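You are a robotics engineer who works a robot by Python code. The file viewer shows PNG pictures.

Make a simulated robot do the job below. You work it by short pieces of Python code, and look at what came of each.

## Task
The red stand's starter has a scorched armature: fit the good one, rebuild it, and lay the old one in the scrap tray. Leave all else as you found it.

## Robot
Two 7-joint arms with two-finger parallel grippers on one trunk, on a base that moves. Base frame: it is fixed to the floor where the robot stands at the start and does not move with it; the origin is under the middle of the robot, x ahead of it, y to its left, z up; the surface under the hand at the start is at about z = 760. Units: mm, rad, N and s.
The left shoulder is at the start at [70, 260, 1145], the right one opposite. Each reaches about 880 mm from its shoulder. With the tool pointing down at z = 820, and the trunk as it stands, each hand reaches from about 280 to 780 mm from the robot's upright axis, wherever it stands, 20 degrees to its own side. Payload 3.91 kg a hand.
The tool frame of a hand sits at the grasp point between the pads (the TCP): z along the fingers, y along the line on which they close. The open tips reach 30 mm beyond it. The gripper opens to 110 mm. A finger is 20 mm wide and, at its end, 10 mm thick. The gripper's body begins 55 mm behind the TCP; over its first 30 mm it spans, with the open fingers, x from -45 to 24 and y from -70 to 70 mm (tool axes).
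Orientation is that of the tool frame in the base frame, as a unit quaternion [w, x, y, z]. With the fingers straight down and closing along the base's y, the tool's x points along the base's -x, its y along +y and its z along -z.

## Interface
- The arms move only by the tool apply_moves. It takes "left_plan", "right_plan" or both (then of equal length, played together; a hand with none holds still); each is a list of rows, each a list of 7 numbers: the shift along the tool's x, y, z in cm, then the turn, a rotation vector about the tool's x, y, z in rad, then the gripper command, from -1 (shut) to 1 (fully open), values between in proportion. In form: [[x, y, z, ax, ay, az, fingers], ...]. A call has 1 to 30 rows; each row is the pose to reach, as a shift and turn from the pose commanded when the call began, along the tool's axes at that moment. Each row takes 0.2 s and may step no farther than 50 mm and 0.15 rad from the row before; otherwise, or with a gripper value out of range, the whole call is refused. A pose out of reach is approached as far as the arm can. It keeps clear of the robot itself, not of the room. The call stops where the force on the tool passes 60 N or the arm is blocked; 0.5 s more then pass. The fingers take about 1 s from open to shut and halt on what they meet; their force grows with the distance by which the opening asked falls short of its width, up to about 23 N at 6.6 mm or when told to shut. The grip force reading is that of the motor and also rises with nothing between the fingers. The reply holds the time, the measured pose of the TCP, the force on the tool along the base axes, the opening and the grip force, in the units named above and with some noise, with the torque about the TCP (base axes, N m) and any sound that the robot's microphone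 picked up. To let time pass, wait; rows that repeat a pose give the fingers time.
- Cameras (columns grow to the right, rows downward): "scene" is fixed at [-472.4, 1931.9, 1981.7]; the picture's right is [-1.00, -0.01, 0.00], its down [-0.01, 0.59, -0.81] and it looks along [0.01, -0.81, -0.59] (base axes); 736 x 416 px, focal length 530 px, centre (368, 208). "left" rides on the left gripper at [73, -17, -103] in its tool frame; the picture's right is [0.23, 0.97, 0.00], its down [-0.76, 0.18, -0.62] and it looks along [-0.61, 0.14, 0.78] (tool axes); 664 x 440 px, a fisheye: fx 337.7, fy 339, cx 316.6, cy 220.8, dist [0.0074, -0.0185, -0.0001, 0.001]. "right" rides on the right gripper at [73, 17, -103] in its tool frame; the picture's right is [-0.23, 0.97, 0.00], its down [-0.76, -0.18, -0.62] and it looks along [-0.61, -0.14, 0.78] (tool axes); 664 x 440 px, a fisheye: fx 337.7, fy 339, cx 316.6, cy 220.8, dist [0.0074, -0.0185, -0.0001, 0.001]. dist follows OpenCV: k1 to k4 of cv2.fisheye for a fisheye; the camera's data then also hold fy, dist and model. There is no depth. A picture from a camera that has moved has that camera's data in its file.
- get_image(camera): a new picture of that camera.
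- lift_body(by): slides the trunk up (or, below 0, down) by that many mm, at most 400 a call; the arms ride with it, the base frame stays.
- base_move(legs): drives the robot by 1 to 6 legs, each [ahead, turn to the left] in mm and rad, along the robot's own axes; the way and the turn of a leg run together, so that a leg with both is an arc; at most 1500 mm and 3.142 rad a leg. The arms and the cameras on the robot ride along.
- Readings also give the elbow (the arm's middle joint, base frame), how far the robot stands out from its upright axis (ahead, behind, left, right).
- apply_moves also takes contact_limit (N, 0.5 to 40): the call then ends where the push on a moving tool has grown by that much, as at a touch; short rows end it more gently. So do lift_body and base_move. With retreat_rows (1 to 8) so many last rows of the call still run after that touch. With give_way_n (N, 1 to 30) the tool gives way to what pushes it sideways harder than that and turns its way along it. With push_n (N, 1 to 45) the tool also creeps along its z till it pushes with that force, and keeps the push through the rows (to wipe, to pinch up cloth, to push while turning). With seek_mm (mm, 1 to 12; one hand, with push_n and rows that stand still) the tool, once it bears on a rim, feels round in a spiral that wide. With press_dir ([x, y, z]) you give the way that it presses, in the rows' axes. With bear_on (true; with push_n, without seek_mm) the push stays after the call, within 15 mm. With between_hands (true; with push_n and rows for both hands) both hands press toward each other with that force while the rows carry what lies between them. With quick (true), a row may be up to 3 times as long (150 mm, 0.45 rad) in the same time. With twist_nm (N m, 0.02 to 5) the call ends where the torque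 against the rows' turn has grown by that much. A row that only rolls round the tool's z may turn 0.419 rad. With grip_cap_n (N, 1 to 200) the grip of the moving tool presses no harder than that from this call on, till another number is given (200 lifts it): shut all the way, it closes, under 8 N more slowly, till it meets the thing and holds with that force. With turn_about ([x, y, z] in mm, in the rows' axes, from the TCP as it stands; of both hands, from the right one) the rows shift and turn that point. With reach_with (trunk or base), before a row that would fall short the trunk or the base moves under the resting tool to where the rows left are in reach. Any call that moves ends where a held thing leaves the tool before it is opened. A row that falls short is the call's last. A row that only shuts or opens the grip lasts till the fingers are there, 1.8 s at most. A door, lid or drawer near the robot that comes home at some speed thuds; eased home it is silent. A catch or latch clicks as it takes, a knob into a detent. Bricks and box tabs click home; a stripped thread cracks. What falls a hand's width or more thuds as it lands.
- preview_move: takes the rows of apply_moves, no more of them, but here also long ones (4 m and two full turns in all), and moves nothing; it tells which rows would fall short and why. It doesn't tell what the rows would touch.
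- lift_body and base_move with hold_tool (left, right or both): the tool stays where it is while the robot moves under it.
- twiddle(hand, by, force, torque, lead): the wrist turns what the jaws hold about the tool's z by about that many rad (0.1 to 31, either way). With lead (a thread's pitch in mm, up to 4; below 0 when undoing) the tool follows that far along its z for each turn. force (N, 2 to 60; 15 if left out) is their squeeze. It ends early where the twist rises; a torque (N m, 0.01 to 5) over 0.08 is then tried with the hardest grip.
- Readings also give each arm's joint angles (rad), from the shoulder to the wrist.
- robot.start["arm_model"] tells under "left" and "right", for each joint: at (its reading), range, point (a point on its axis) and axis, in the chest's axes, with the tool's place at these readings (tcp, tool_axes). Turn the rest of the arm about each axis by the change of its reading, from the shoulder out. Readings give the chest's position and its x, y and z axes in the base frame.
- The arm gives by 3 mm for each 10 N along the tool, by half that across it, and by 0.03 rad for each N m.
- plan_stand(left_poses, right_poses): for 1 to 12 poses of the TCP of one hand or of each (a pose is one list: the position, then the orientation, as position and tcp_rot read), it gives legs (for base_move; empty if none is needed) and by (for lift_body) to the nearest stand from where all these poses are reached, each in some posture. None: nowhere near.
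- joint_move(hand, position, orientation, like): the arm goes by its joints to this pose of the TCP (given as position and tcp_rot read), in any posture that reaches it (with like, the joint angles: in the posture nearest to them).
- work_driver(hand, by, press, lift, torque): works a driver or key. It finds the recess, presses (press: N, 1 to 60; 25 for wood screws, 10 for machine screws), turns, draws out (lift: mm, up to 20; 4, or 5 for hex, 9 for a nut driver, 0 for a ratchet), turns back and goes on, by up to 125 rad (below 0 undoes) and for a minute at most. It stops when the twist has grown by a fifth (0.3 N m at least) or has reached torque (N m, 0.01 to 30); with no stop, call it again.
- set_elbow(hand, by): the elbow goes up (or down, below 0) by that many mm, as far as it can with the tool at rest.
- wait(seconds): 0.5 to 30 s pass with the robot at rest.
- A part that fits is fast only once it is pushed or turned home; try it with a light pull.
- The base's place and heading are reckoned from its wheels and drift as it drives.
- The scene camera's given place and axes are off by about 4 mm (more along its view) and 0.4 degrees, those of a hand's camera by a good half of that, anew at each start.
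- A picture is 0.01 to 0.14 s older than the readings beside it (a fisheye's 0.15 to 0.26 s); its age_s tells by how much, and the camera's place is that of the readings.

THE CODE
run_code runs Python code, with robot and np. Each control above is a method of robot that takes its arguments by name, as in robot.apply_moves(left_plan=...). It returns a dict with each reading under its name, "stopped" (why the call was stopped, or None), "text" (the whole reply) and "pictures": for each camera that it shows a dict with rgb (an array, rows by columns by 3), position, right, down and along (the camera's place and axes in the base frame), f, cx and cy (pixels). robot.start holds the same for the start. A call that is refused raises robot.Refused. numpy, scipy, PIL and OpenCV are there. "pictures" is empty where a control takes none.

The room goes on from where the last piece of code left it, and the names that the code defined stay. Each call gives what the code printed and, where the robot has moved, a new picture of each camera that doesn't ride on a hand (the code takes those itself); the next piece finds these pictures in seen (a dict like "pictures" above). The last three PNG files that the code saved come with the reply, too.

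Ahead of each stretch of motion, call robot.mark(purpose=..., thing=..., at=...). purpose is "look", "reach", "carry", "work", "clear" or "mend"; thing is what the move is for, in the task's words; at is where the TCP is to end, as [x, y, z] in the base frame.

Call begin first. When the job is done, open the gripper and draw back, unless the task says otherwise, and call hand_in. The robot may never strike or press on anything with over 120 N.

Request:
begin()

```text
The code runs in /workdir/runs/start0.
time: 0.0
left_position: [528.4, 349.6, 1138.5]
left_tcp_rot: [0.0, 0.001, 1.0, 0.0]
left_ft_force: [0.7, 0.2, 0.2]
left_ft_torque: [-0.01, 0.0, 0.0]
left_grip_width: 110.0
left_gripper_force: 0.0
left_joint angles: [2.445, 0.569, -2.271, 1.552, -1.461, 0.705, 2.334]
left_elbow: [298.3, 445.2, 1388.6]
right_position: [601.4, -201.4, 1194.1]
right_tcp_rot: [0.0, 0.0, 1.0, 0.0]
right_ft_force: [-0.4, 0.1, -0.1]
right_ft_torque: [0.02, 0.0, -0.01]
right_grip_width: 109.9
right_gripper_force: 0.0
right_joint angles: [2.375, 0.016, -2.489, 0.976, -1.459, 1.122, 2.189]
right_elbow: [349.0, -246.6, 1399.7]
trunk travel left (down, up): [-655.0, 285.0]
robot x, y, heading: [1.9, 4.4, 0.002]
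stands out: [654.0, 284.0, 528.0, 329.0]
chest position: [0.5, 0.1, 1145.1]
chest axes: [[1.0, 0.0, -0.0002], [0.0, 1.0, -0.0001], [0.0002, 0.0001, 1.0]]
at 0 s; pictures: scene
```

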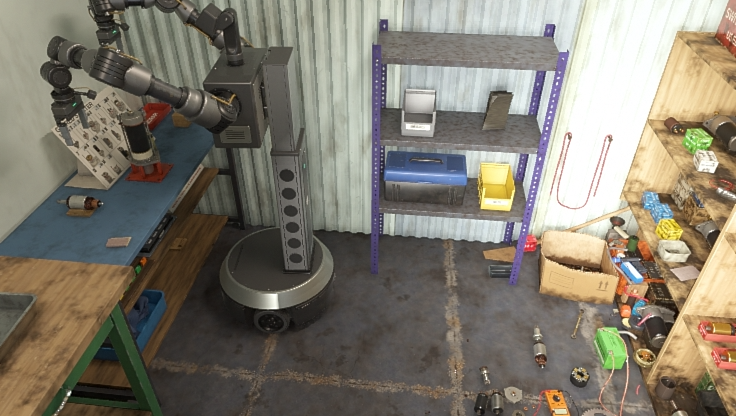

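```python
from PIL import Image
import numpy as np, json
print(robot.start.keys())
for k,v in robot.start.items():
    if k not in('pictures','text'): print(k, v)
P={}
for c in ['scene','left','right']:
    r=robot.get_image(camera=c)
    p=r['pictures'][c]; P[c]=p
    print(c,{k:v for k,v in p.items() if k!='rgb'})
    im=Image.fromarray(p['rgb']); im=im.resize((im.width*2,im.height*2),Image.LANCZOS); im.save(f'{c}0.png')
```

```text
dict_keys(['stopped', 'text', 'time', 'left_position', 'left_tcp_rot', 'left_ft_force', 'left_ft_torque', 'left_grip_width', 'left_gripper_force', 'left_joint angles', 'left_elbow', 'right_position', 'right_tcp_rot', 'right_ft_force', 'right_ft_torque', 'right_grip_width', 'right_gripper_force', 'right_joint angles', 'right_elbow', 'trunk travel left (down, up)', 'robot x, y, heading', 'stands out', 'chest position', 'chest axes', 'pictures', 'arm_model'])
stopped None
time 0.0
left_position [528.4, 349.6, 1138.5]
left_tcp_rot [0.0, 0.001, 1.0, 0.0]
left_ft_force [0.7, 0.2, 0.2]
left_ft_torque [-0.01, 0.0, 0.0]
left_grip_width 110.0
left_gripper_force 0.0
left_joint angles [2.445, 0.569, -2.271, 1.552, -1.461, 0.705, 2.334]
left_elbow [298.3, 445.2, 1388.6]
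right_position [601.4, -201.4, 1194.1]
right_tcp_rot [0.0, 0.0, 1.0, 0.0]
right_ft_force [-0.4, 0.1, -0.1]
right_ft_torque [0.02, 0.0, -0.01]
right_grip_width 109.9
right_gripper_force 0.0
right_joint angles [2.375, 0.016, -2.489, 0.976, -1.459, 1.122, 2.189]
right_elbow [349.0, -246.6, 1399.7]
trunk travel left (down, up) [-655.0, 285.0]
robot x, y, heading [1.9, 4.4, 0.002]
stands out [654.0, 284.0, 528.0, 329.0]
chest position [0.5, 0.1, 1145.1]
chest axes [[1.0, 0.0, -0.0002], [0.0, 1.0, -0.0001], [0.0002, 0.0001, 1.0]]
arm_model {'left': {'at': [2.44573, 0.56845, -2.27032, 1.5516, -1.45997, 0.70581, 2.33316], 'range': [[-1.15192, 2.96706], [-0.40143, 2.56563], [-2.56563, 2.56563], [0.03491, 2.51327], [-1.46608, 1.46608], [-2.00713, 2.00713], [-3.00197, 3.00197]], 'point': [[69.8, 187.7, 0.1], [69.8, 260.0, 0.1], [131.1, 321.1, 73.6], [297.7, 443.7, 241.9], [492.3, 313.5, 242.5], [527.0, 349.9, 183.5], [527.1, 349.9, 128.5]], 'axis': [[0.0, -1.0, -0.0001], [-0.7676, -0.0001, 0.641], [-0.5402, -0.5382, -0.6469], [0.3652, 0.5426, -0.7564], [-0.5255, -0.5505, -0.6487], [-0.7233, 0.6905, 0.0], [-0.0001, 0.0, 1.0]], 'slides': [False, False, False, False, False, False, False], 'tcp': [527.1, 349.9, -6.5], 'tool_axes': [[-1.0, -0.0001, -0.0001], [-0.0001, 1.0, 0.0], [0.0001, 0.0, -1.0]]}, 'right': {'at': [2.37469, 0.01606, -2.48901, 0.97616, -1.45997, 1.12277, 2.18794], 'range': [[-1.15192, 2.96706], [-0.40143, 2.56563], [-2.56563, 2.56563], [0.03491, 2.51327], [-1.46608, 1.46608], [-2.00713, 2.00713], [-3.00197, 3.00197]], 'point': [[69.8, -187.9, 0.1], [69.8, -260.3, 0.1], [148.5, -262.1, 81.8], [350.2, -247.5, 255.7], [559.5, -143.9, 272.7], [599.9, -200.9, 239.1], [600.0, -200.8, 184.1]], 'axis': [[0.0, -1.0, -0.0001], [0.7202, 0.0001, -0.6937], [0.6936, -0.0161, 0.7201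], [-0.4285, 0.7944, 0.4305], [0.2502, -0.3535, 0.9014], [0.8155, 0.5788, 0.0006], [0.0006, 0.0002, -1.0]], 'slides': [False, False, False, False, False, False, False], 'tcp': [600.0, -200.8, 49.1], 'tool_axes': [[-1.0, -0.0001, -0.0006], [-0.0001, 1.0, 0.0002], [0.0006, 0.0002, -1.0]]}}
scene {'position': array([-472.4, 1931.9, 1981.7]), 'right': array([-0.9999, -0.0124,  0.    ]), 'down': array([-0.0074,  0.5922, -0.8057]), 'along': array([ 0.01  , -0.8057, -0.5923]), 'f': 530.0, 'cx': 368.0, 'cy': 208.0, 'age_s': 0.053}
left {'position': array([ 454.4,  334. , 1240.7]), 'right': array([-0.2285,  0.9735, -0.0019]), 'down': array([0.7604, 0.1797, 0.6241]), 'along': array([ 0.6079,  0.1411, -0.7813]), 'f': 337.7, 'cx': 316.6, 'cy': 220.8, 'fy': 339.0, 'dist': array([ 0.0074, -0.0185, -0.0001,  0.001 ]), 'model': 'fisheye', 'age_s': 0.208}
right {'position': array([ 526.7, -182. , 1297.4]), 'right': array([ 0.2258,  0.9742, -0.    ]), 'down': array([ 0.7613, -0.1764,  0.6238]), 'along': array([ 0.6078, -0.1409, -0.7815]), 'f': 337.7, 'cx': 316.6, 'cy': 220.8, 'fy': 339.0, 'dist': array([ 0.0074, -0.0185, -0.0001,  0.001 ]), 'model': 'fisheye', 'age_s': 0.241}
at 0 s; pictures: scene0.png, left0.png, right0.png
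```

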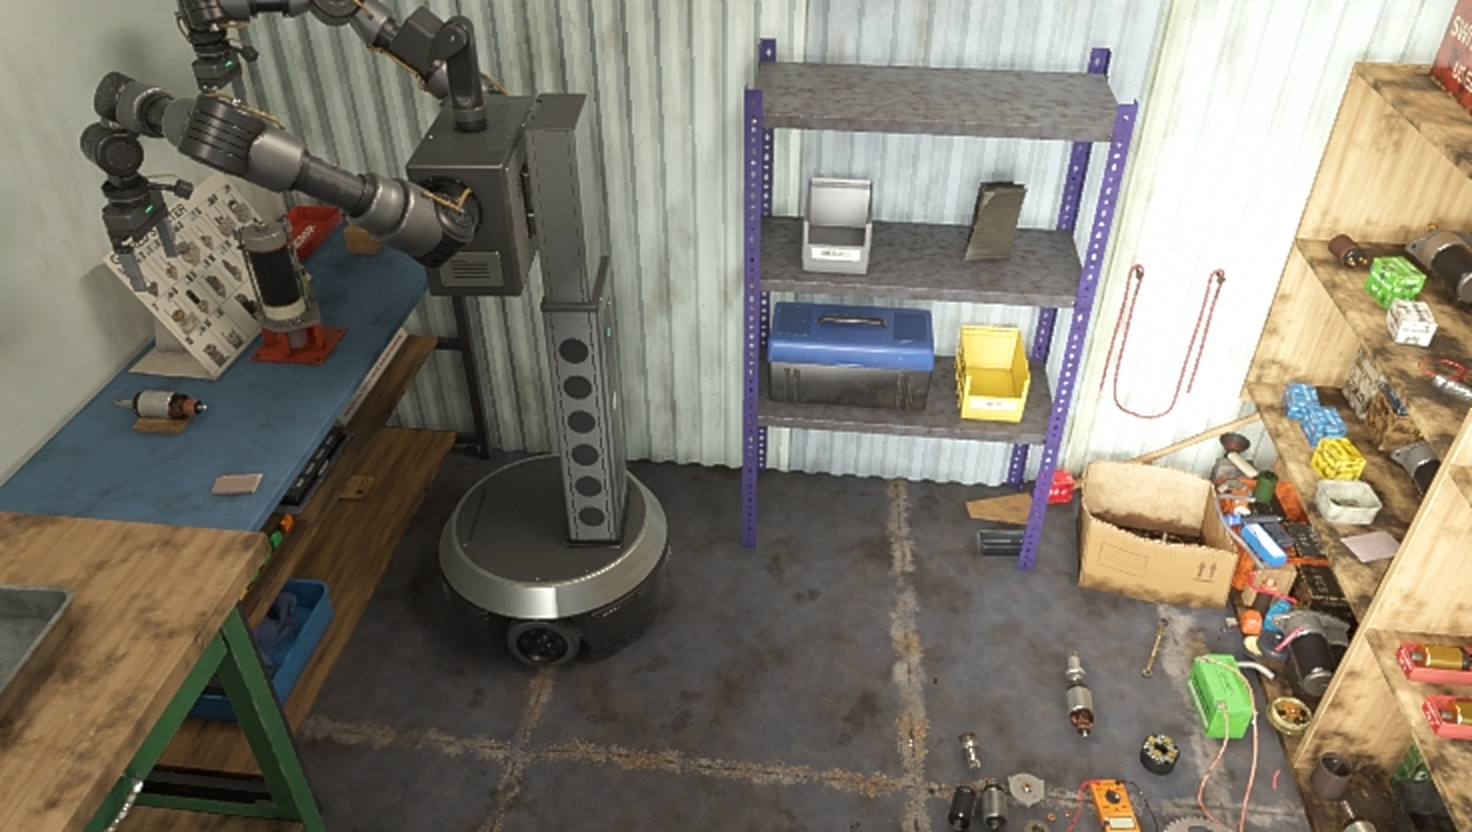

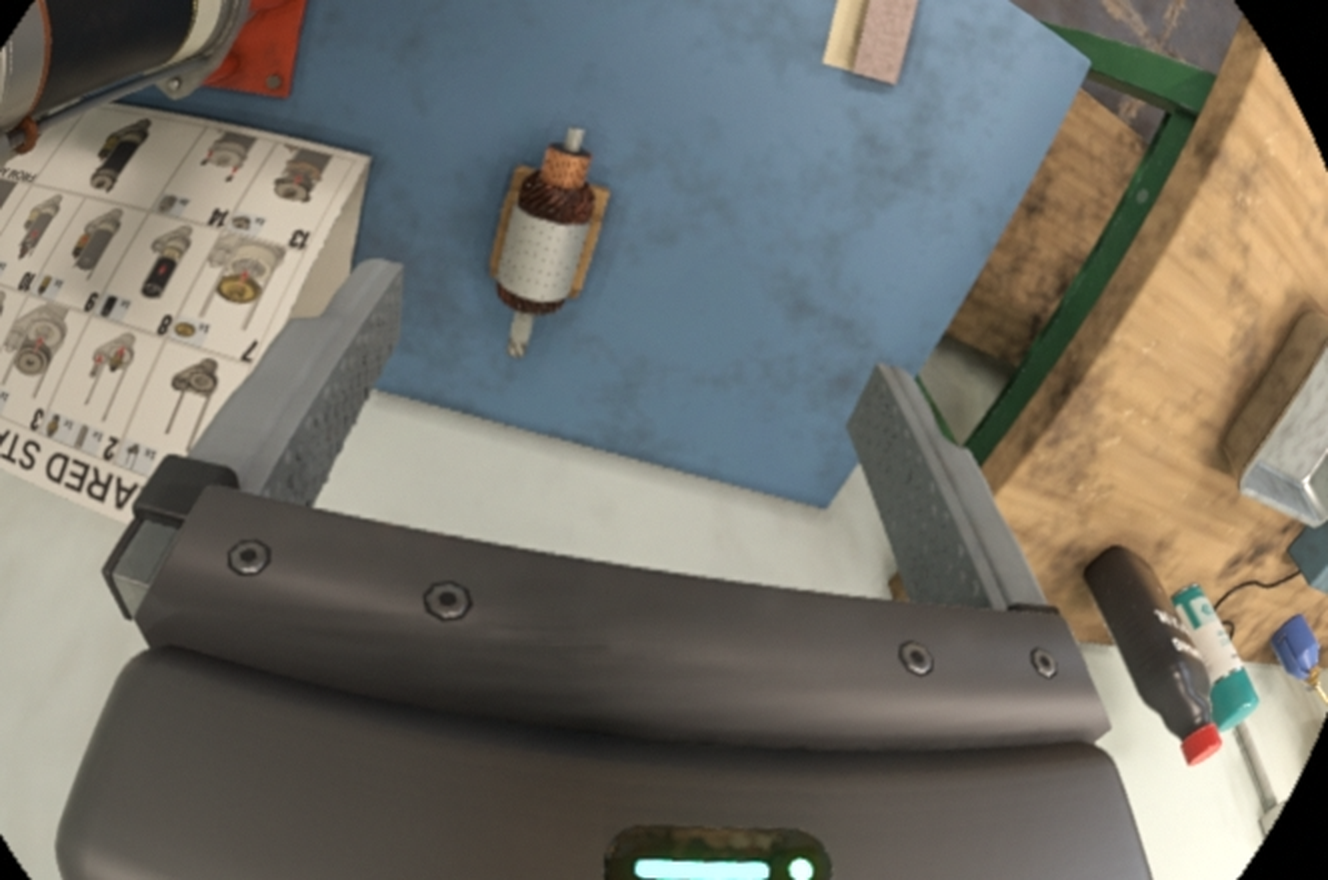

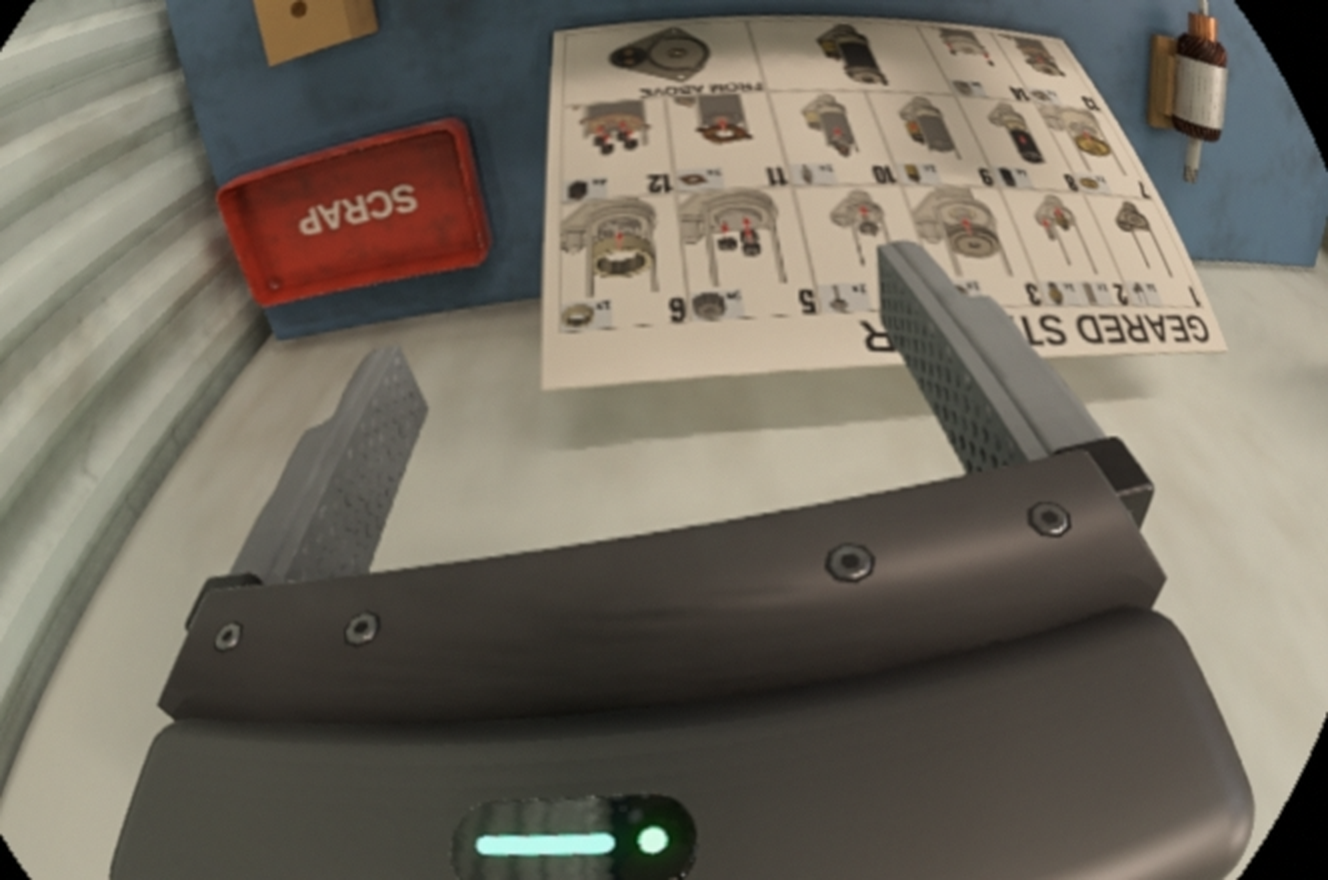

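```python
import cv2
def crop(p,box,s,name,rot=0):
    im=Image.fromarray(p['rgb'] if isinstance(p,dict) else p).crop(box)
    im=im.resize((int(im.width*s),int(im.height*s)),Image.LANCZOS)
    if rot: im=im.rotate(rot,expand=True)
    im.save(name)
def avg(c,n=8):
    ims=[robot.get_image(camera=c)['pictures'][c] for i in range(n)]
    p=dict(ims[-1]); p['rgb']=np.clip(np.mean([i['rgb'].astype(float) for i in ims],0)+.5,0,255).astype(np.uint8); return p
P={c:avg(c) for c in ['scene','left','right']}
crop(P['right'],(260,0,620,200),4.5,'a.png',180)
crop(P['left'],(0,0,220,270),5,'b.png',180)
crop(P['scene'],(40,70,220,230),7,'c.png')
```

```text
at 0 s; pictures: a.png, b.png, c.png
```

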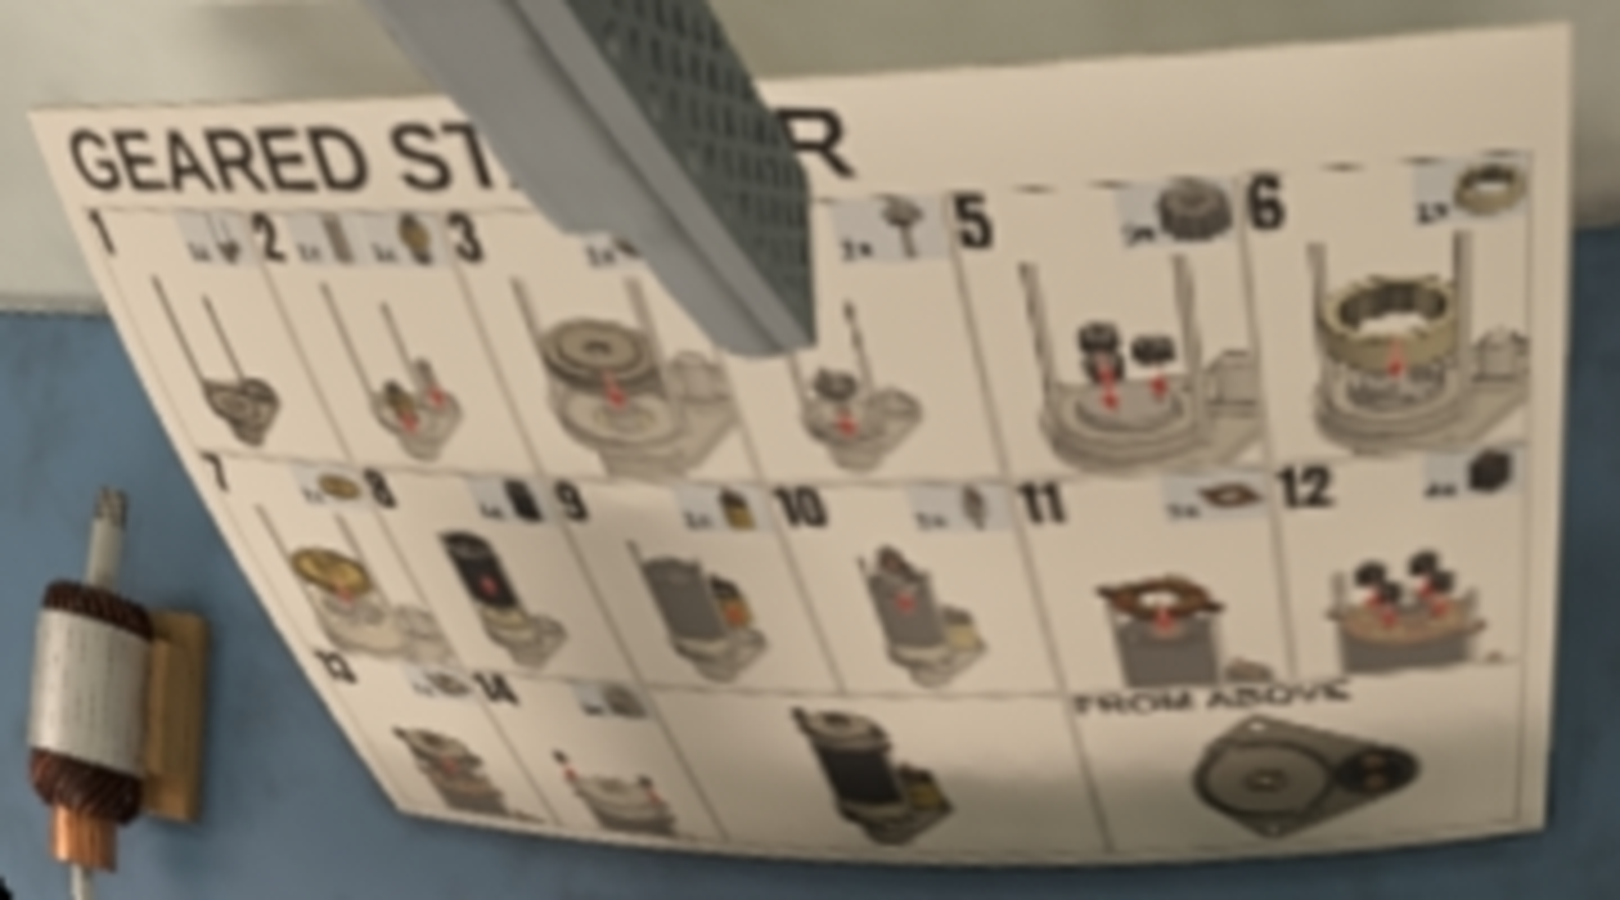

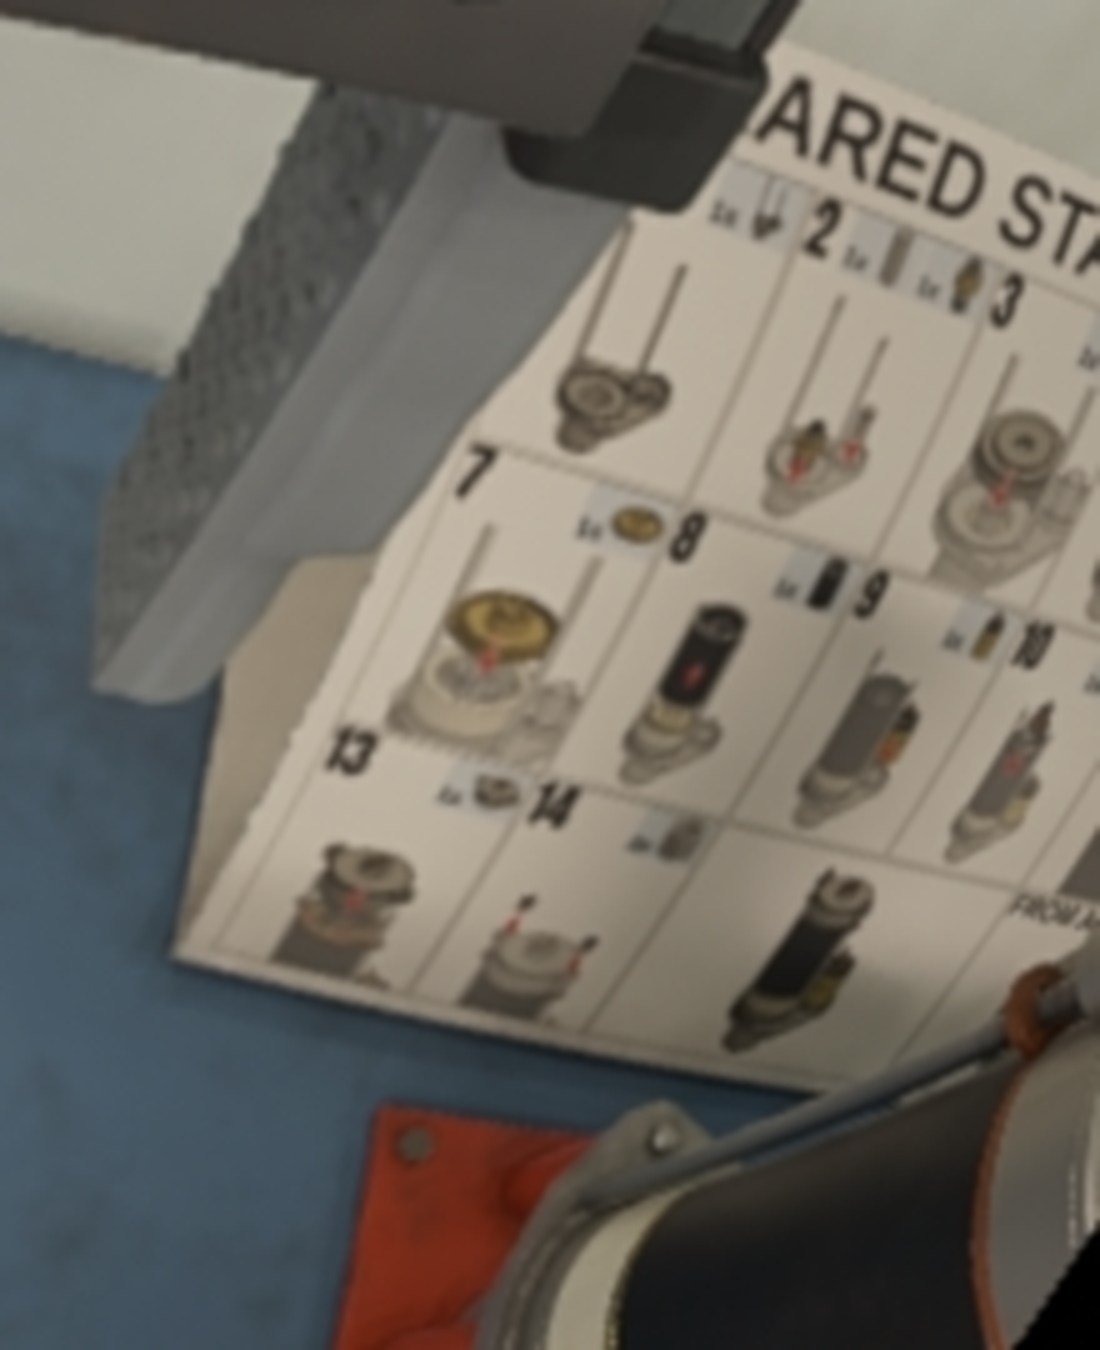

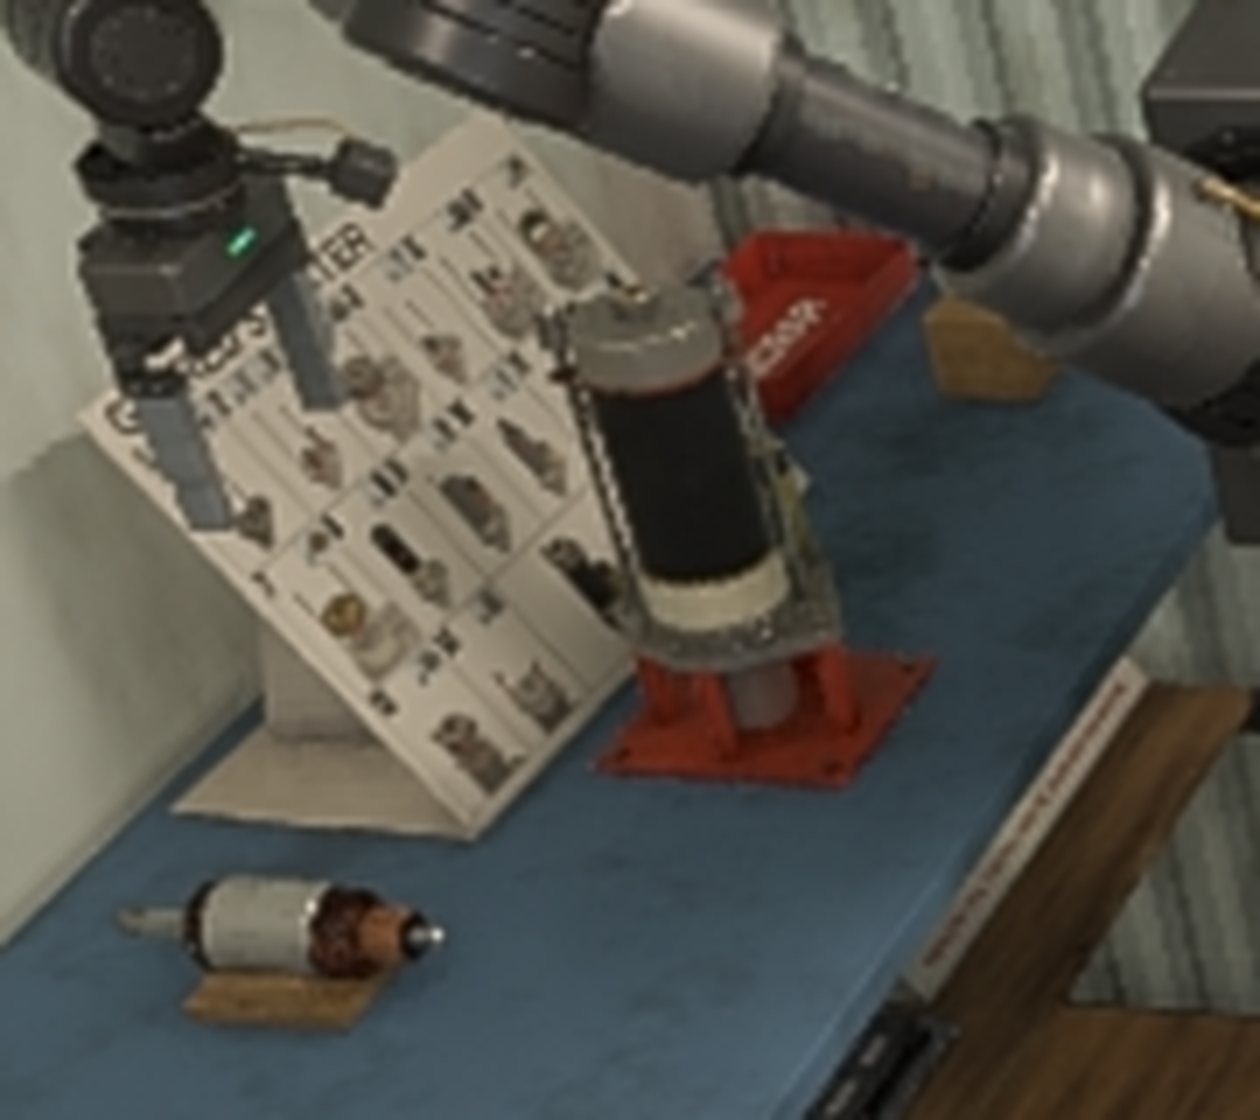

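```python
from scipy.spatial.transform import Rotation as Rot
def ray(p,u,v):
    if p.get('model')=='fisheye':
        x=(u-p['cx'])/p['f']; y=(v-p['cy'])/p['fy']; td=np.hypot(x,y); k=p['dist']; t=td
        for i in range(20):
            f=t*(1+k[0]*t**2+k[1]*t**4+k[2]*t**6+k[3]*t**8)-td
            d=1+3*k[0]*t**2+5*k[1]*t**4+7*k[2]*t**6+9*k[3]*t**8; t-=f/d
        s=np.sin(t)/max(td,1e-9); d=np.array([x*s,y*s,np.cos(t)])
    else:
        d=np.array([(u-p['cx'])/p['f'],(v-p['cy'])/p['f'],1.])
    d=d[0]*p['right']+d[1]*p['down']+d[2]*p['along']; return np.array(p['position'],float),d/np.linalg.norm(d)
def proj(p,X):
    X=np.asarray(X,float); d=X-p['position']; x=d@p['right']; y=d@p['down']; z=d@p['along']
    if p.get('model')=='fisheye':
        r=np.hypot(x,y); t=np.arctan2(r,z); k=p['dist']; td=t*(1+k[0]*t**2+k[1]*t**4+k[2]*t**6+k[3]*t**8)
        s=td/np.maximum(r,1e-9); return np.stack([p['cx']+p['f']*x*s,p['cy']+p['fy']*y*s],-1)
    return np.stack([p['cx']+p['f']*x/z,p['cy']+p['f']*y/z],-1)
def onz(p,u,v,z):
    o,d=ray(p,u,v); return o+d*(z-o[2])/d[2]
def tri(*obs):
    A=np.zeros((3,3));b=np.zeros(3);R=[]
    for p,u,v in obs:
        o,d=ray(p,u,v);M=np.eye(3)-np.outer(d,d);A+=M;b+=M@o;R.append((o,M))
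    X=np.linalg.solve(A,b); return X.round(1),[round(float(np.linalg.norm(M@(X-o))),1) for o,M in R]
np.set_printoptions(suppress=True,precision=2,linewidth=160)
S,L,R_=P['scene'],P['left'],P['right']
sc=lambda x,y:(40+x/7-.5,70+y/7-.5)
print('arm comm tip',tri((S,*sc(438,935)),(L,288,65)))
print('arm gear tip',tri((S,*sc(120,915)),(L,258,177),(R_,595,90)))
print('stand corner',tri((S,*sc(592,770)),(L,144.5,48)))
for q in [(592,770),(852,785),(935,660)]: print(onz(S,*sc(*q),765))
print('sheet corner',tri((S,*sc(470,838)),(L,185,78),(R_,531,19)))
print('sheet top L',tri((S,*sc(78,412)),(R_,613,175)))
print('sheet top R',tri((S,*sc(495,115)),(R_,271,194)))
print('sheet bot R',onz(R_,277,16,762))
print('tray',[onz(R_,u/2,v/2,790) for u,v in [(218,190),(462,117),(490,260),(262,306)]])
print('block',[onz(R_,u/2,v/2,790) for u,v in [(298,9),(270,65),(352,37)]], tri((S,*sc(935,335)),(R_,176,18)))
print('table',[onz(L,u/2,v/2,760) for u,v in [(1090,62),(826,506),(372,390)]],onz(R_,138,169,760))
print('front edge',onz(S,*sc(760,1110),760),onz(S,*sc(1210,480),760))
print('sand',[onz(L,u/2,v/2,765) for u,v in [(824,63),(896,84)]])
for z in (950,975,1000,1025): print('cap',onz(S,*sc(632,292),z),onz(S,*sc(555,320),z),onz(S,*sc(718,278),z))
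```

```text
arm comm tip (array([553.4, 319.2, 810.1]), [0.5, 0.5])
arm gear tip (array([729.1, 304.6, 807.8]), [4.8, 2.3, 5.6])
stand corner (array([563.8, 103.2, 774.3]), [1.4, 1.4])
[570.59  88.29 765.  ]
[409.98 102.52 765.  ]
[404.34 -38.93 765.  ]
sheet corner (array([605.3, 169.9, 769.5]), [3.5, 2.0, 4.8])
sheet top L (array([ 752.3,  145.4, 1030.2]), [4.2, 4.2])
sheet top R (array([ 696.3, -266.6, 1026.1]), [1.0, 1.0])
sheet bot R [ 548.36 -248.01  762.  ]
tray [array([ 571.74, -559.32,  790.  ]), array([ 590.37, -328.46,  790.  ]), array([ 710.43, -344.85,  790.  ]), array([ 688.97, -570.71,  790.  ])]
block [array([ 460.23, -425.52,  790.  ]), array([ 492.85, -464.83,  790.  ]), array([ 500.23, -390.7 ,  790.  ])] (array([ 499.9, -380.2,  816.7]), [1.2, 1.2])
table [array([380.14, 680.62, 760.  ]), array([864.64, 630.87, 760.  ]), array([824.82, 177.58, 760.  ])] [ 735.63 -596.65  760.  ]
front edge [360.56 405.54 760.  ] [ 293.34 -280.74  760.  ]
sand [array([471.69, 471.69, 765.  ]), array([467.84, 527.12, 765.  ])]
cap [ 595.45 -173.07  950.  ] [ 628.38 -133.9   950.  ] [ 548.78 -193.43  950.  ]
cap [ 569.58 -122.06  975.  ] [601.71 -83.84 975.  ] [ 524.03 -141.93  975.  ]
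cap [ 543.7   -71.05 1000.  ] [ 575.04  -33.78 1000.  ] [ 499.29  -90.43 1000.  ]
cap [ 517.83  -20.05 1025.  ] [ 548.36   16.28 1025.  ] [ 474.54  -38.93 1025.  ]
at 0 s; pictures: none, as the robot has not moved
```

```python
import time
print('ear',tri((S,*sc(562,375)),(L,14,67)))
print('flange bolt',tri((S,*sc(765,635)),(L,87.5,42)), tri((S,*sc(640,625)),(L,87.5,42)))
r=robot.get_image(camera='right'); print(r.keys()); print(r['text'])
crop(S,(105,95,175,190),12,'c.png')
crop(L,(0,0,160,90),9,'b.png',180)
crop(L,(225,50,325,190),8,'a.png')
```

```text
ear (array([ 520.2,   85.4, 1023.3]), [3.2, 3.2])
flange bolt (array([533.4, -23.4, 775.3]), [31.6, 31.6]) (array([543. ,  40. , 835.6]), [2.1, 2.1])
dict_keys(['stopped', 'text', 'taken', 'pictures'])
taken
at 0 s; pictures: c.png, b.png, a.png
```

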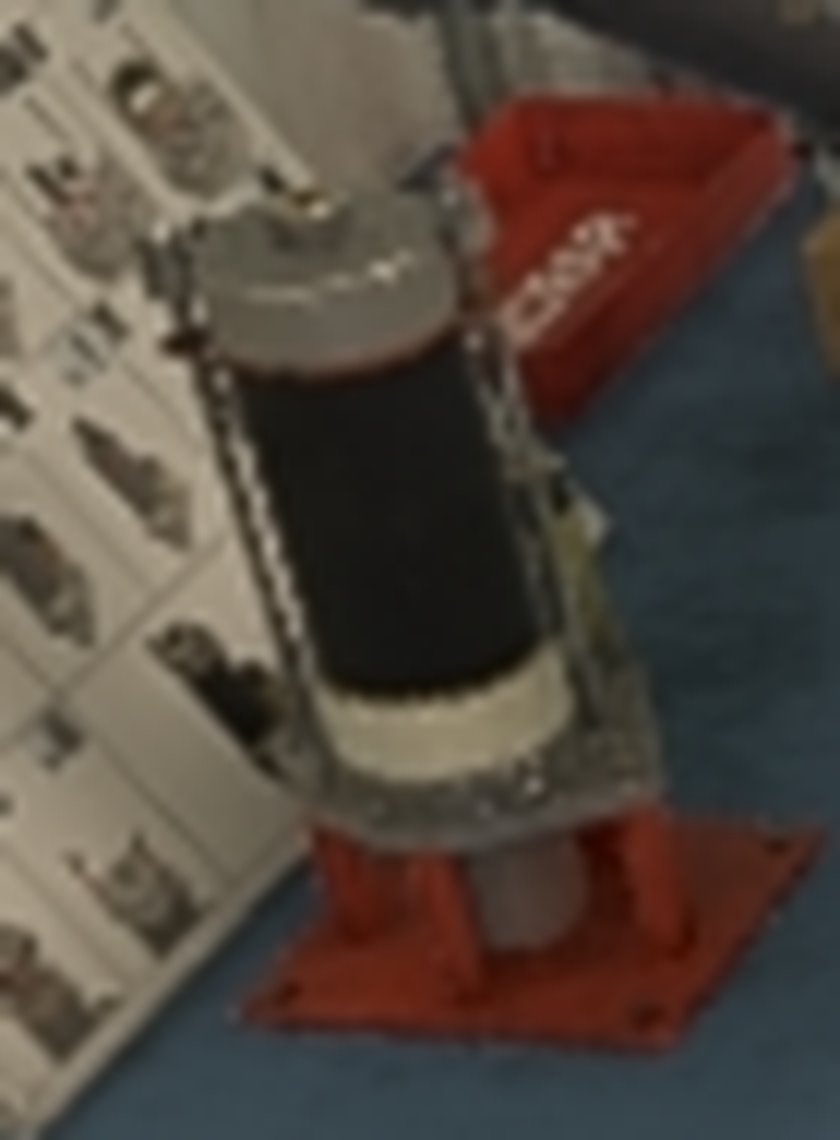

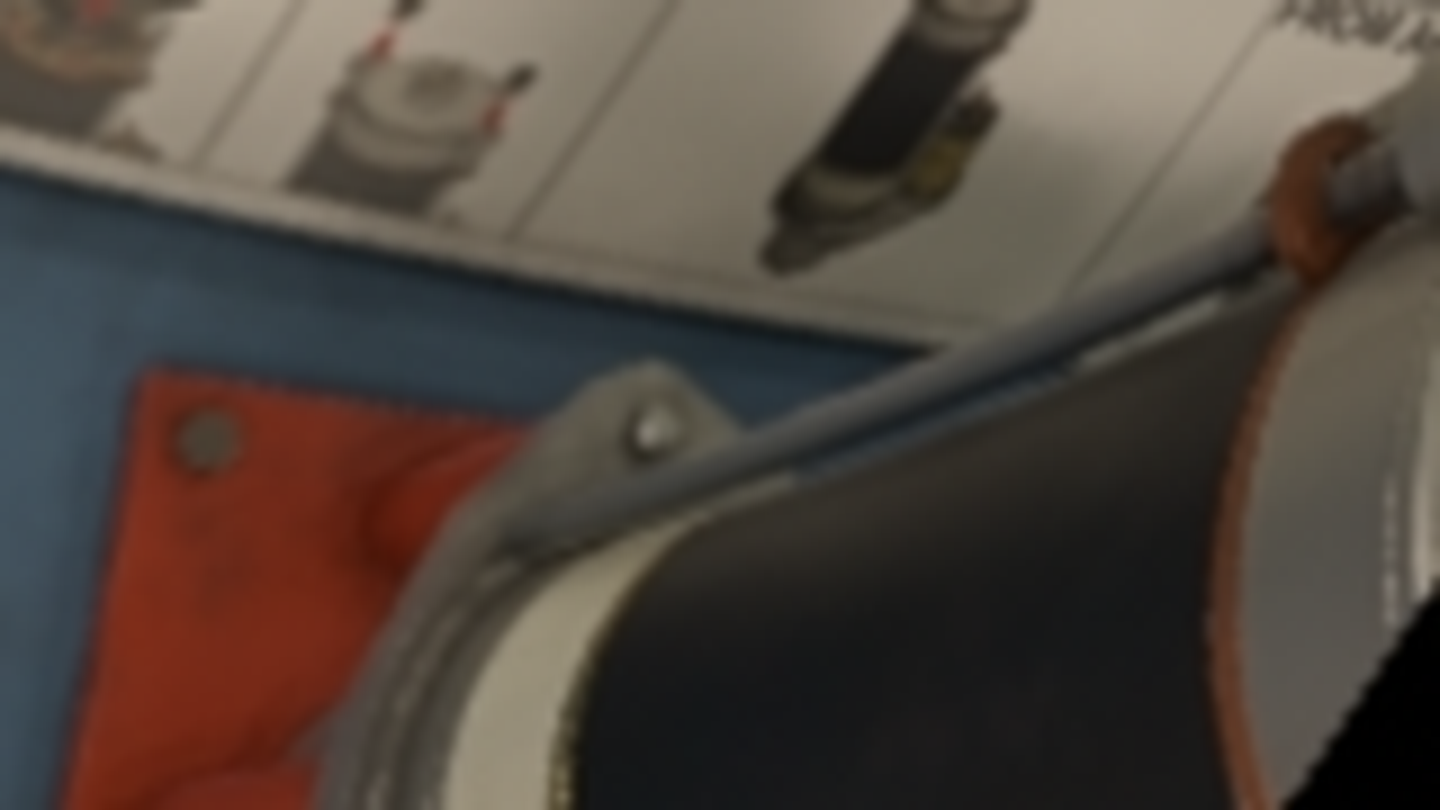

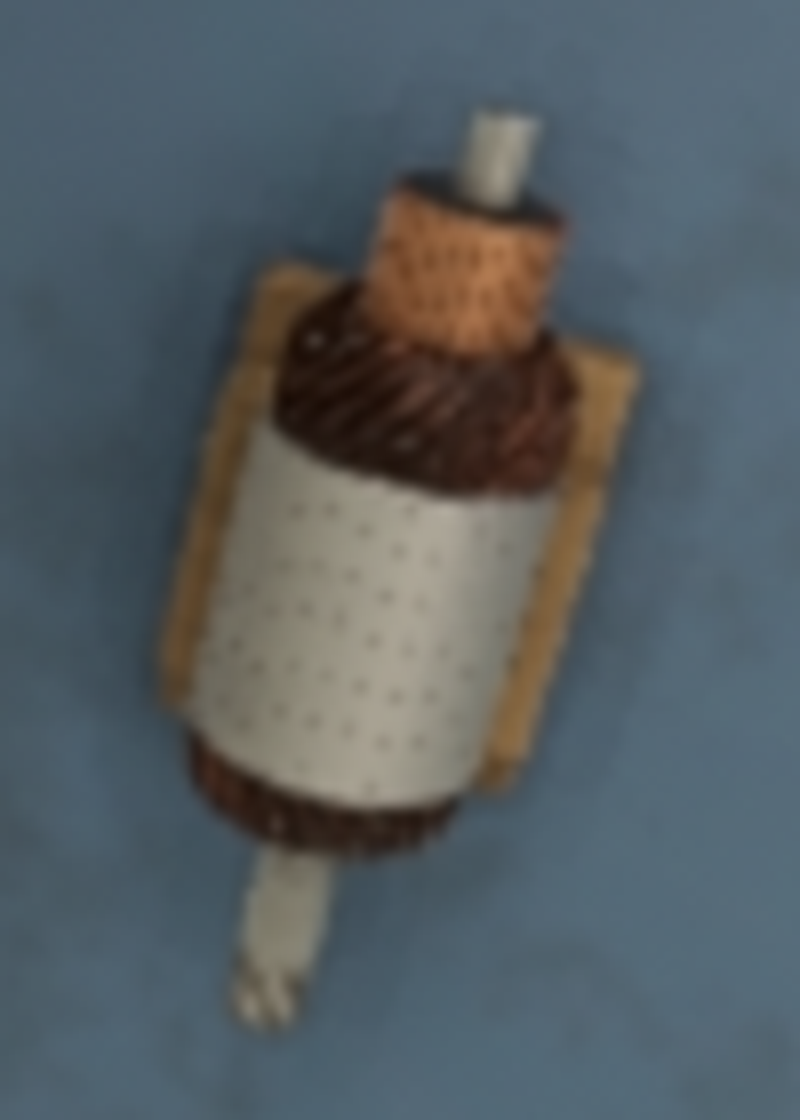

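```python
from scipy.spatial.transform import Slerp
ST=dict(robot.start); LOG=[]
def upd(r,quiet=False):
    for k,v in r.items():
        if k not in('pictures','text'): ST[k]=v
    LOG.append({k:v for k,v in r.items() if k!='pictures'})
    if not quiet: show(r)
    return r
def q2R(q): return Rot.from_quat([q[1],q[2],q[3],q[0]])
def R2q(R): q=R.as_quat(); return [q[3],q[0],q[1],q[2]]
def pose(h): return np.array(ST[h+'_position'],float),q2R(ST[h+'_tcp_rot'])
R0=Rot.from_quat([0,1,0,0])
def down(yaw=0,pitch=0,roll=0):  # deg; yaw about base z; pitch>0 tips the fingers forward
    return Rot.from_euler('z',yaw,degrees=True)*Rot.from_euler('y',-pitch,degrees=True)*Rot.from_euler('x',roll,degrees=True)*R0
def ypr(R):
    e=(R*R0.inv()).as_euler('ZYX',degrees=True); return np.array([e[0],-e[1],e[2]])
def show(r=None,hs=('left','right')):
    if r is not None: print('t',r.get('time'),'stopped:',r.get('stopped'))
    for h in hs:
        p,R=pose(h); print(h[0],p,'ypr',ypr(R),'F',ST[h+'_ft_force'],'T',ST[h+'_ft_torque'],'w',ST[h+'_grip_width'],'gf',ST[h+'_gripper_force'])
    if r is not None:
        for l in r['text'].split('\n'):
            if not l.startswith(('left_','right_','time','trunk travel','robot x','stands out','chest')): print('  |',l)
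def g(w): return float(np.clip(w/55-1,-1,1))
GR={'left':1.,'right':1.}
def path(h,wps,v=40,w=0.12,start=None,ease=True,n=None,blend=0):
    # wps: list of (pos,Rot or None,grip or None); returns world poses per row
    p0,Ra=start or pose(h); pts=[(p0,Ra,GR[h])]
    for wp in wps:
        p,R,gr=(list(wp)+[None,None])[:3]
        pts.append((np.array(p,float) if p is not None else pts[-1][0],R if R is not None else pts[-1][1],gr if gr is not None else pts[-1][2]))
    cost=[max(np.linalg.norm(b[0]-a[0])/v,(a[1].inv()*b[1]).magnitude()/w,1e-3) for a,b in zip(pts,pts[1:])]
    cum=np.r_[0,np.cumsum(cost)]; T=cum[-1]
    if n is None: n=max(1,int(np.ceil(T+(1.5 if ease and T>1.2 else 0))))
    vel=np.ones(n)
    if ease and n>=3: vel[0]=.5; vel[-1]=.35; vel[-2]=min(vel[-2],.75)
    s=np.cumsum(vel)/vel.sum()*T
    def at(t):
        t=min(max(t,0),T); i=min(np.searchsorted(cum,t,side='right')-1,len(cost)-1); f=(t-cum[i])/cost[i]; a,b=pts[i],pts[i+1]
        return a[0]+(b[0]-a[0])*f, a[1]*Rot.from_rotvec((a[1].inv()*b[1]).as_rotvec()*f), a[2]+(b[2]-a[2])*f
    out=[]
    for t in s:
        p,R,gr=at(t); b=min(blend,t,T-t)
        if b>0: p=np.mean([at(t+k*b)[0] for k in np.linspace(-1,1,9)],0)
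        out.append((p,R,gr))
    return out
def rows(h,ps,start=None):
    p0,Ra=start or pose(h)
    return [[*map(float,Ra.inv().apply(p-p0)/10),*map(float,(Ra.inv()*R).as_rotvec()),float(np.clip(gr,-1,1))] for p,R,gr in ps]
def go(h,wps,v=40,w=0.12,hold=0,quiet=False,blend=0,ease=True,**kw):
    ps=path(h,wps,v,w,blend=blend,ease=ease); ps+= [ps[-1]]*hold
    assert len(ps)<=30,len(ps)
    r=robot.apply_moves(**{h+'_plan':rows(h,ps)},**kw); GR[h]=ps[-1][2]
    upd(r,True)
    if not quiet: show(r,(h,))
    return r
def prev(h,wps,start=None):
    ps=[(np.array(p,float),R,GR[h]) for p,R,*_ in wps]
    r=robot.preview_move(**{h+'_plan':rows(h,ps)}); print(r['text']); return r
PICS={}
def snap(c,name,n=6,s=2,save=True):
    p=avg(c,n); p['tcp']=pose(c) if c!='scene' else None; PICS[name]=p
    if save: crop(p,(0,0,p['rgb'].shape[1],p['rgb'].shape[0]),s,name+'.png')
    return p
prev('right',[((450,5,1140),down(0))])
robot.mark(purpose='reach',thing='near nut of the starter',at=[450,5,1140])
go('right',[((450,5,1140),down(0))])
p=snap('right','r1')
```

```text
right hand would fall short: row 1 (row 1: joint 5, 7 at its end (1 is at the shoulder); short by 45.0 mm and 0.0 rad; another posture of the arm reaches the last pose; with reach_with the robot looks for a place from which the rows are in reach)
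t 1.9 stopped: None
r [ 474.8  -28.5 1149.1] ypr [-0.11  0.11 -0.11] F [0.0, -0.6, -0.2] T [0.05, -0.01, -0.05] w 109.9 gf 0.1
  | right hand out of reach, approached as far as the arm can: row 7 (row 7: joint 5, 7 at its end (1 is at the shoulder); short by 8.0 mm and 0.0 rad)
  | right joints allow a turn about the tool's z of: [0.0, -6.283]
at 2 s; pictures: scene, r1.png
```

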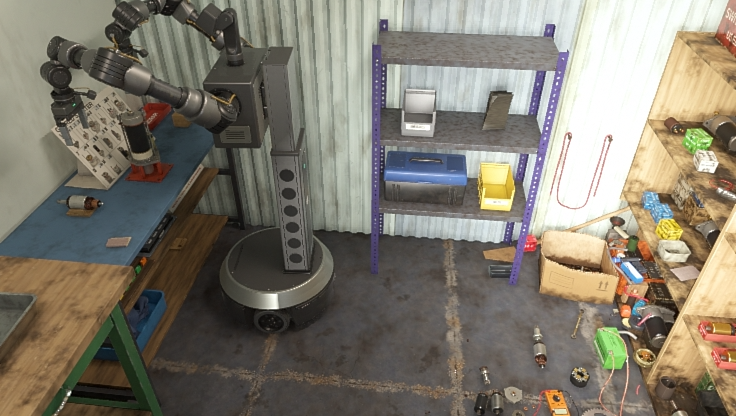

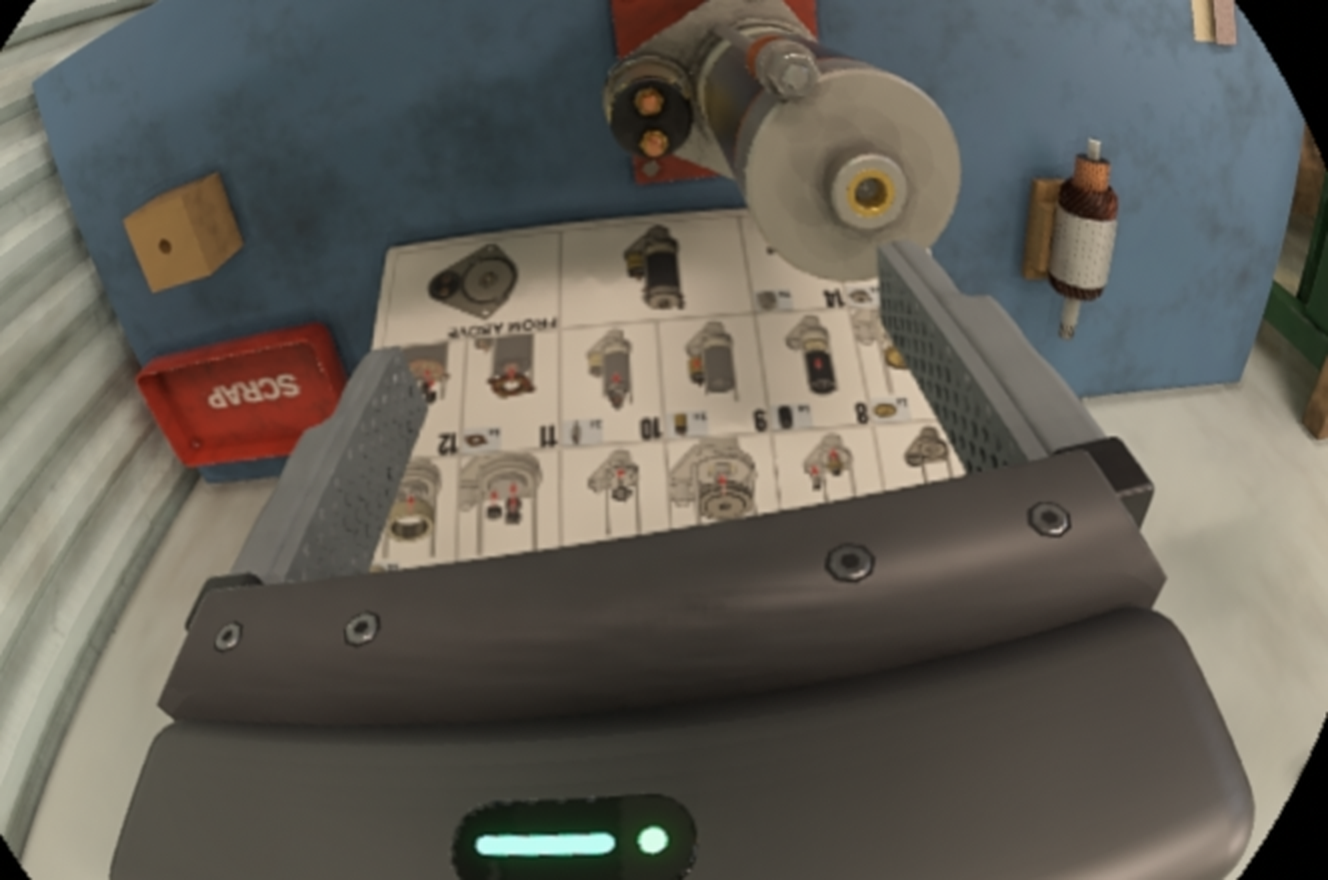

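```python
from scipy.optimize import least_squares
AM=robot.start['arm_model']
def fk(h,q,full=False):
    m=AM[h]; R=np.eye(3); t=np.zeros(3); pts=[]
    for i in range(7):
        a=np.array(m['axis'][i]); a=a/np.linalg.norm(a); p=np.array(m['point'][i]); pts.append(R@p+t)
        Ri=Rot.from_rotvec(a*(q[i]-m['at'][i])).as_matrix(); ti=p-Ri@p
        t=R@ti+t; R=R@Ri
    tcp=R@np.array(m['tcp'])+t; Rt=R@np.array(m['tool_axes']).T
    return (tcp,Rt,pts) if full else (tcp,Rt)
def chest(): return np.array(ST['chest position'],float)
def ik(h,p,R,q0,ch=None,wq=.002,margin=0.0):
    ch=chest() if ch is None else np.array(ch,float); rg=np.array(AM[h]['range']); lo=rg[:,0]+margin; hi=rg[:,1]-margin
    Rm=R.as_matrix(); q0=np.clip(q0,lo+1e-4,hi-1e-4)
    def f(q):
        t,Rt=fk(h,q); return np.r_[(t+ch-p)/100,Rot.from_matrix(Rt@Rm.T).as_rotvec()*2,wq*(q-q0)]
    s=least_squares(f,q0,bounds=(lo,hi),max_nfev=60); e=f(s.x)
    return s.x,np.linalg.norm(e[:3])*100,np.linalg.norm(e[3:6])/2
for h in('left','right'):
    q=np.array(ST[h+'_joint angles']); t,Rt=fk(h,q); print(h,q,t+chest(),pose(h)[0],ypr(Rot.from_matrix(Rt)),ST[h+'_elbow'])
print(chest(),ST['trunk travel left (down, up)'],ST['robot x, y, heading'])
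p=PICS['r1']
print('cap ctr',tri((S,*sc(632,292)),(p,435,96.5)))
print('near nut',tri((S,105+462/12-.5,95+178/12-.5),(p,396,36)))
print('comm tip',tri((L,288,64),(p,546.5,70.5)),'gear tip',tri((L,258,177.5),(p,533.5,168)))
print('block hole',tri((R_,148.5,4),(p,82,122.5)))
print('stand corner',tri((L,144.5,48),(S,*sc(592,770))))
print('sheet BR',tri((R_,277,16),(p,193.5,124.5)))
print('tray',tri((R_,109,95),(p,69,189)),tri((R_,231,58.5),(p,163,161.5)),tri((R_,131,153),(p,93,233)))
print('table corner',tri((R_,138,169),(p,102,241)),tri((L,413,253),(p,619,191)))
crop(p,(290,0,500,150),7,'a.png')
crop(p,(180,100,500,280),5,'b.png',180)
```

```text
left [ 2.44  0.57 -2.27  1.55 -1.46  0.7   2.33] [ 528.21  350.36 1138.35] [ 528.7  349.6 1138.3] [ 0.02  0.06 -0.03] [298.3, 445.2, 1388.6]
right [ 2.32  0.04 -1.78  1.53 -1.44  0.75  3.02] [ 476.05  -29.93 1151.41] [ 474.8  -28.5 1149.1] [-0.08  0.07 -0.05] [352.2, -247.5, 1401.6]
[   0.6   -0.  1145.1] [-655.0, 285.0] [1.9, 4.4, 0.002]
cap ctr (array([ 480.1,   47. , 1056.8]), [3.7, 3.7])
near nut (array([ 437. ,   27.2, 1056.5]), [2.0, 2.0])
comm tip (array([552.9, 319. , 795.3]), [2.9, 2.9]) gear tip (array([731.9, 306.9, 798. ]), [4.0, 4.0])
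block hole (array([ 461.1, -415.9,  812.8]), [1.3, 1.3])
stand corner (array([563.8, 103.2, 774.3]), [1.4, 1.4])
sheet BR (array([ 546.7, -249. ,  763.1]), [1.9, 1.9])
tray (array([ 571.7, -560.5,  788.5]), [0.2, 0.2]) (array([ 594.3, -337.8,  758. ]), [0.1, 0.1]) (array([ 688.3, -574.3,  787.1]), [2.1, 2.1])
table corner (array([ 735.5, -602.1,  755.1]), [2.6, 2.6]) (array([868.1, 634. , 754.6]), [0.9, 0.9])
at 2 s; pictures: a.png, b.png
```

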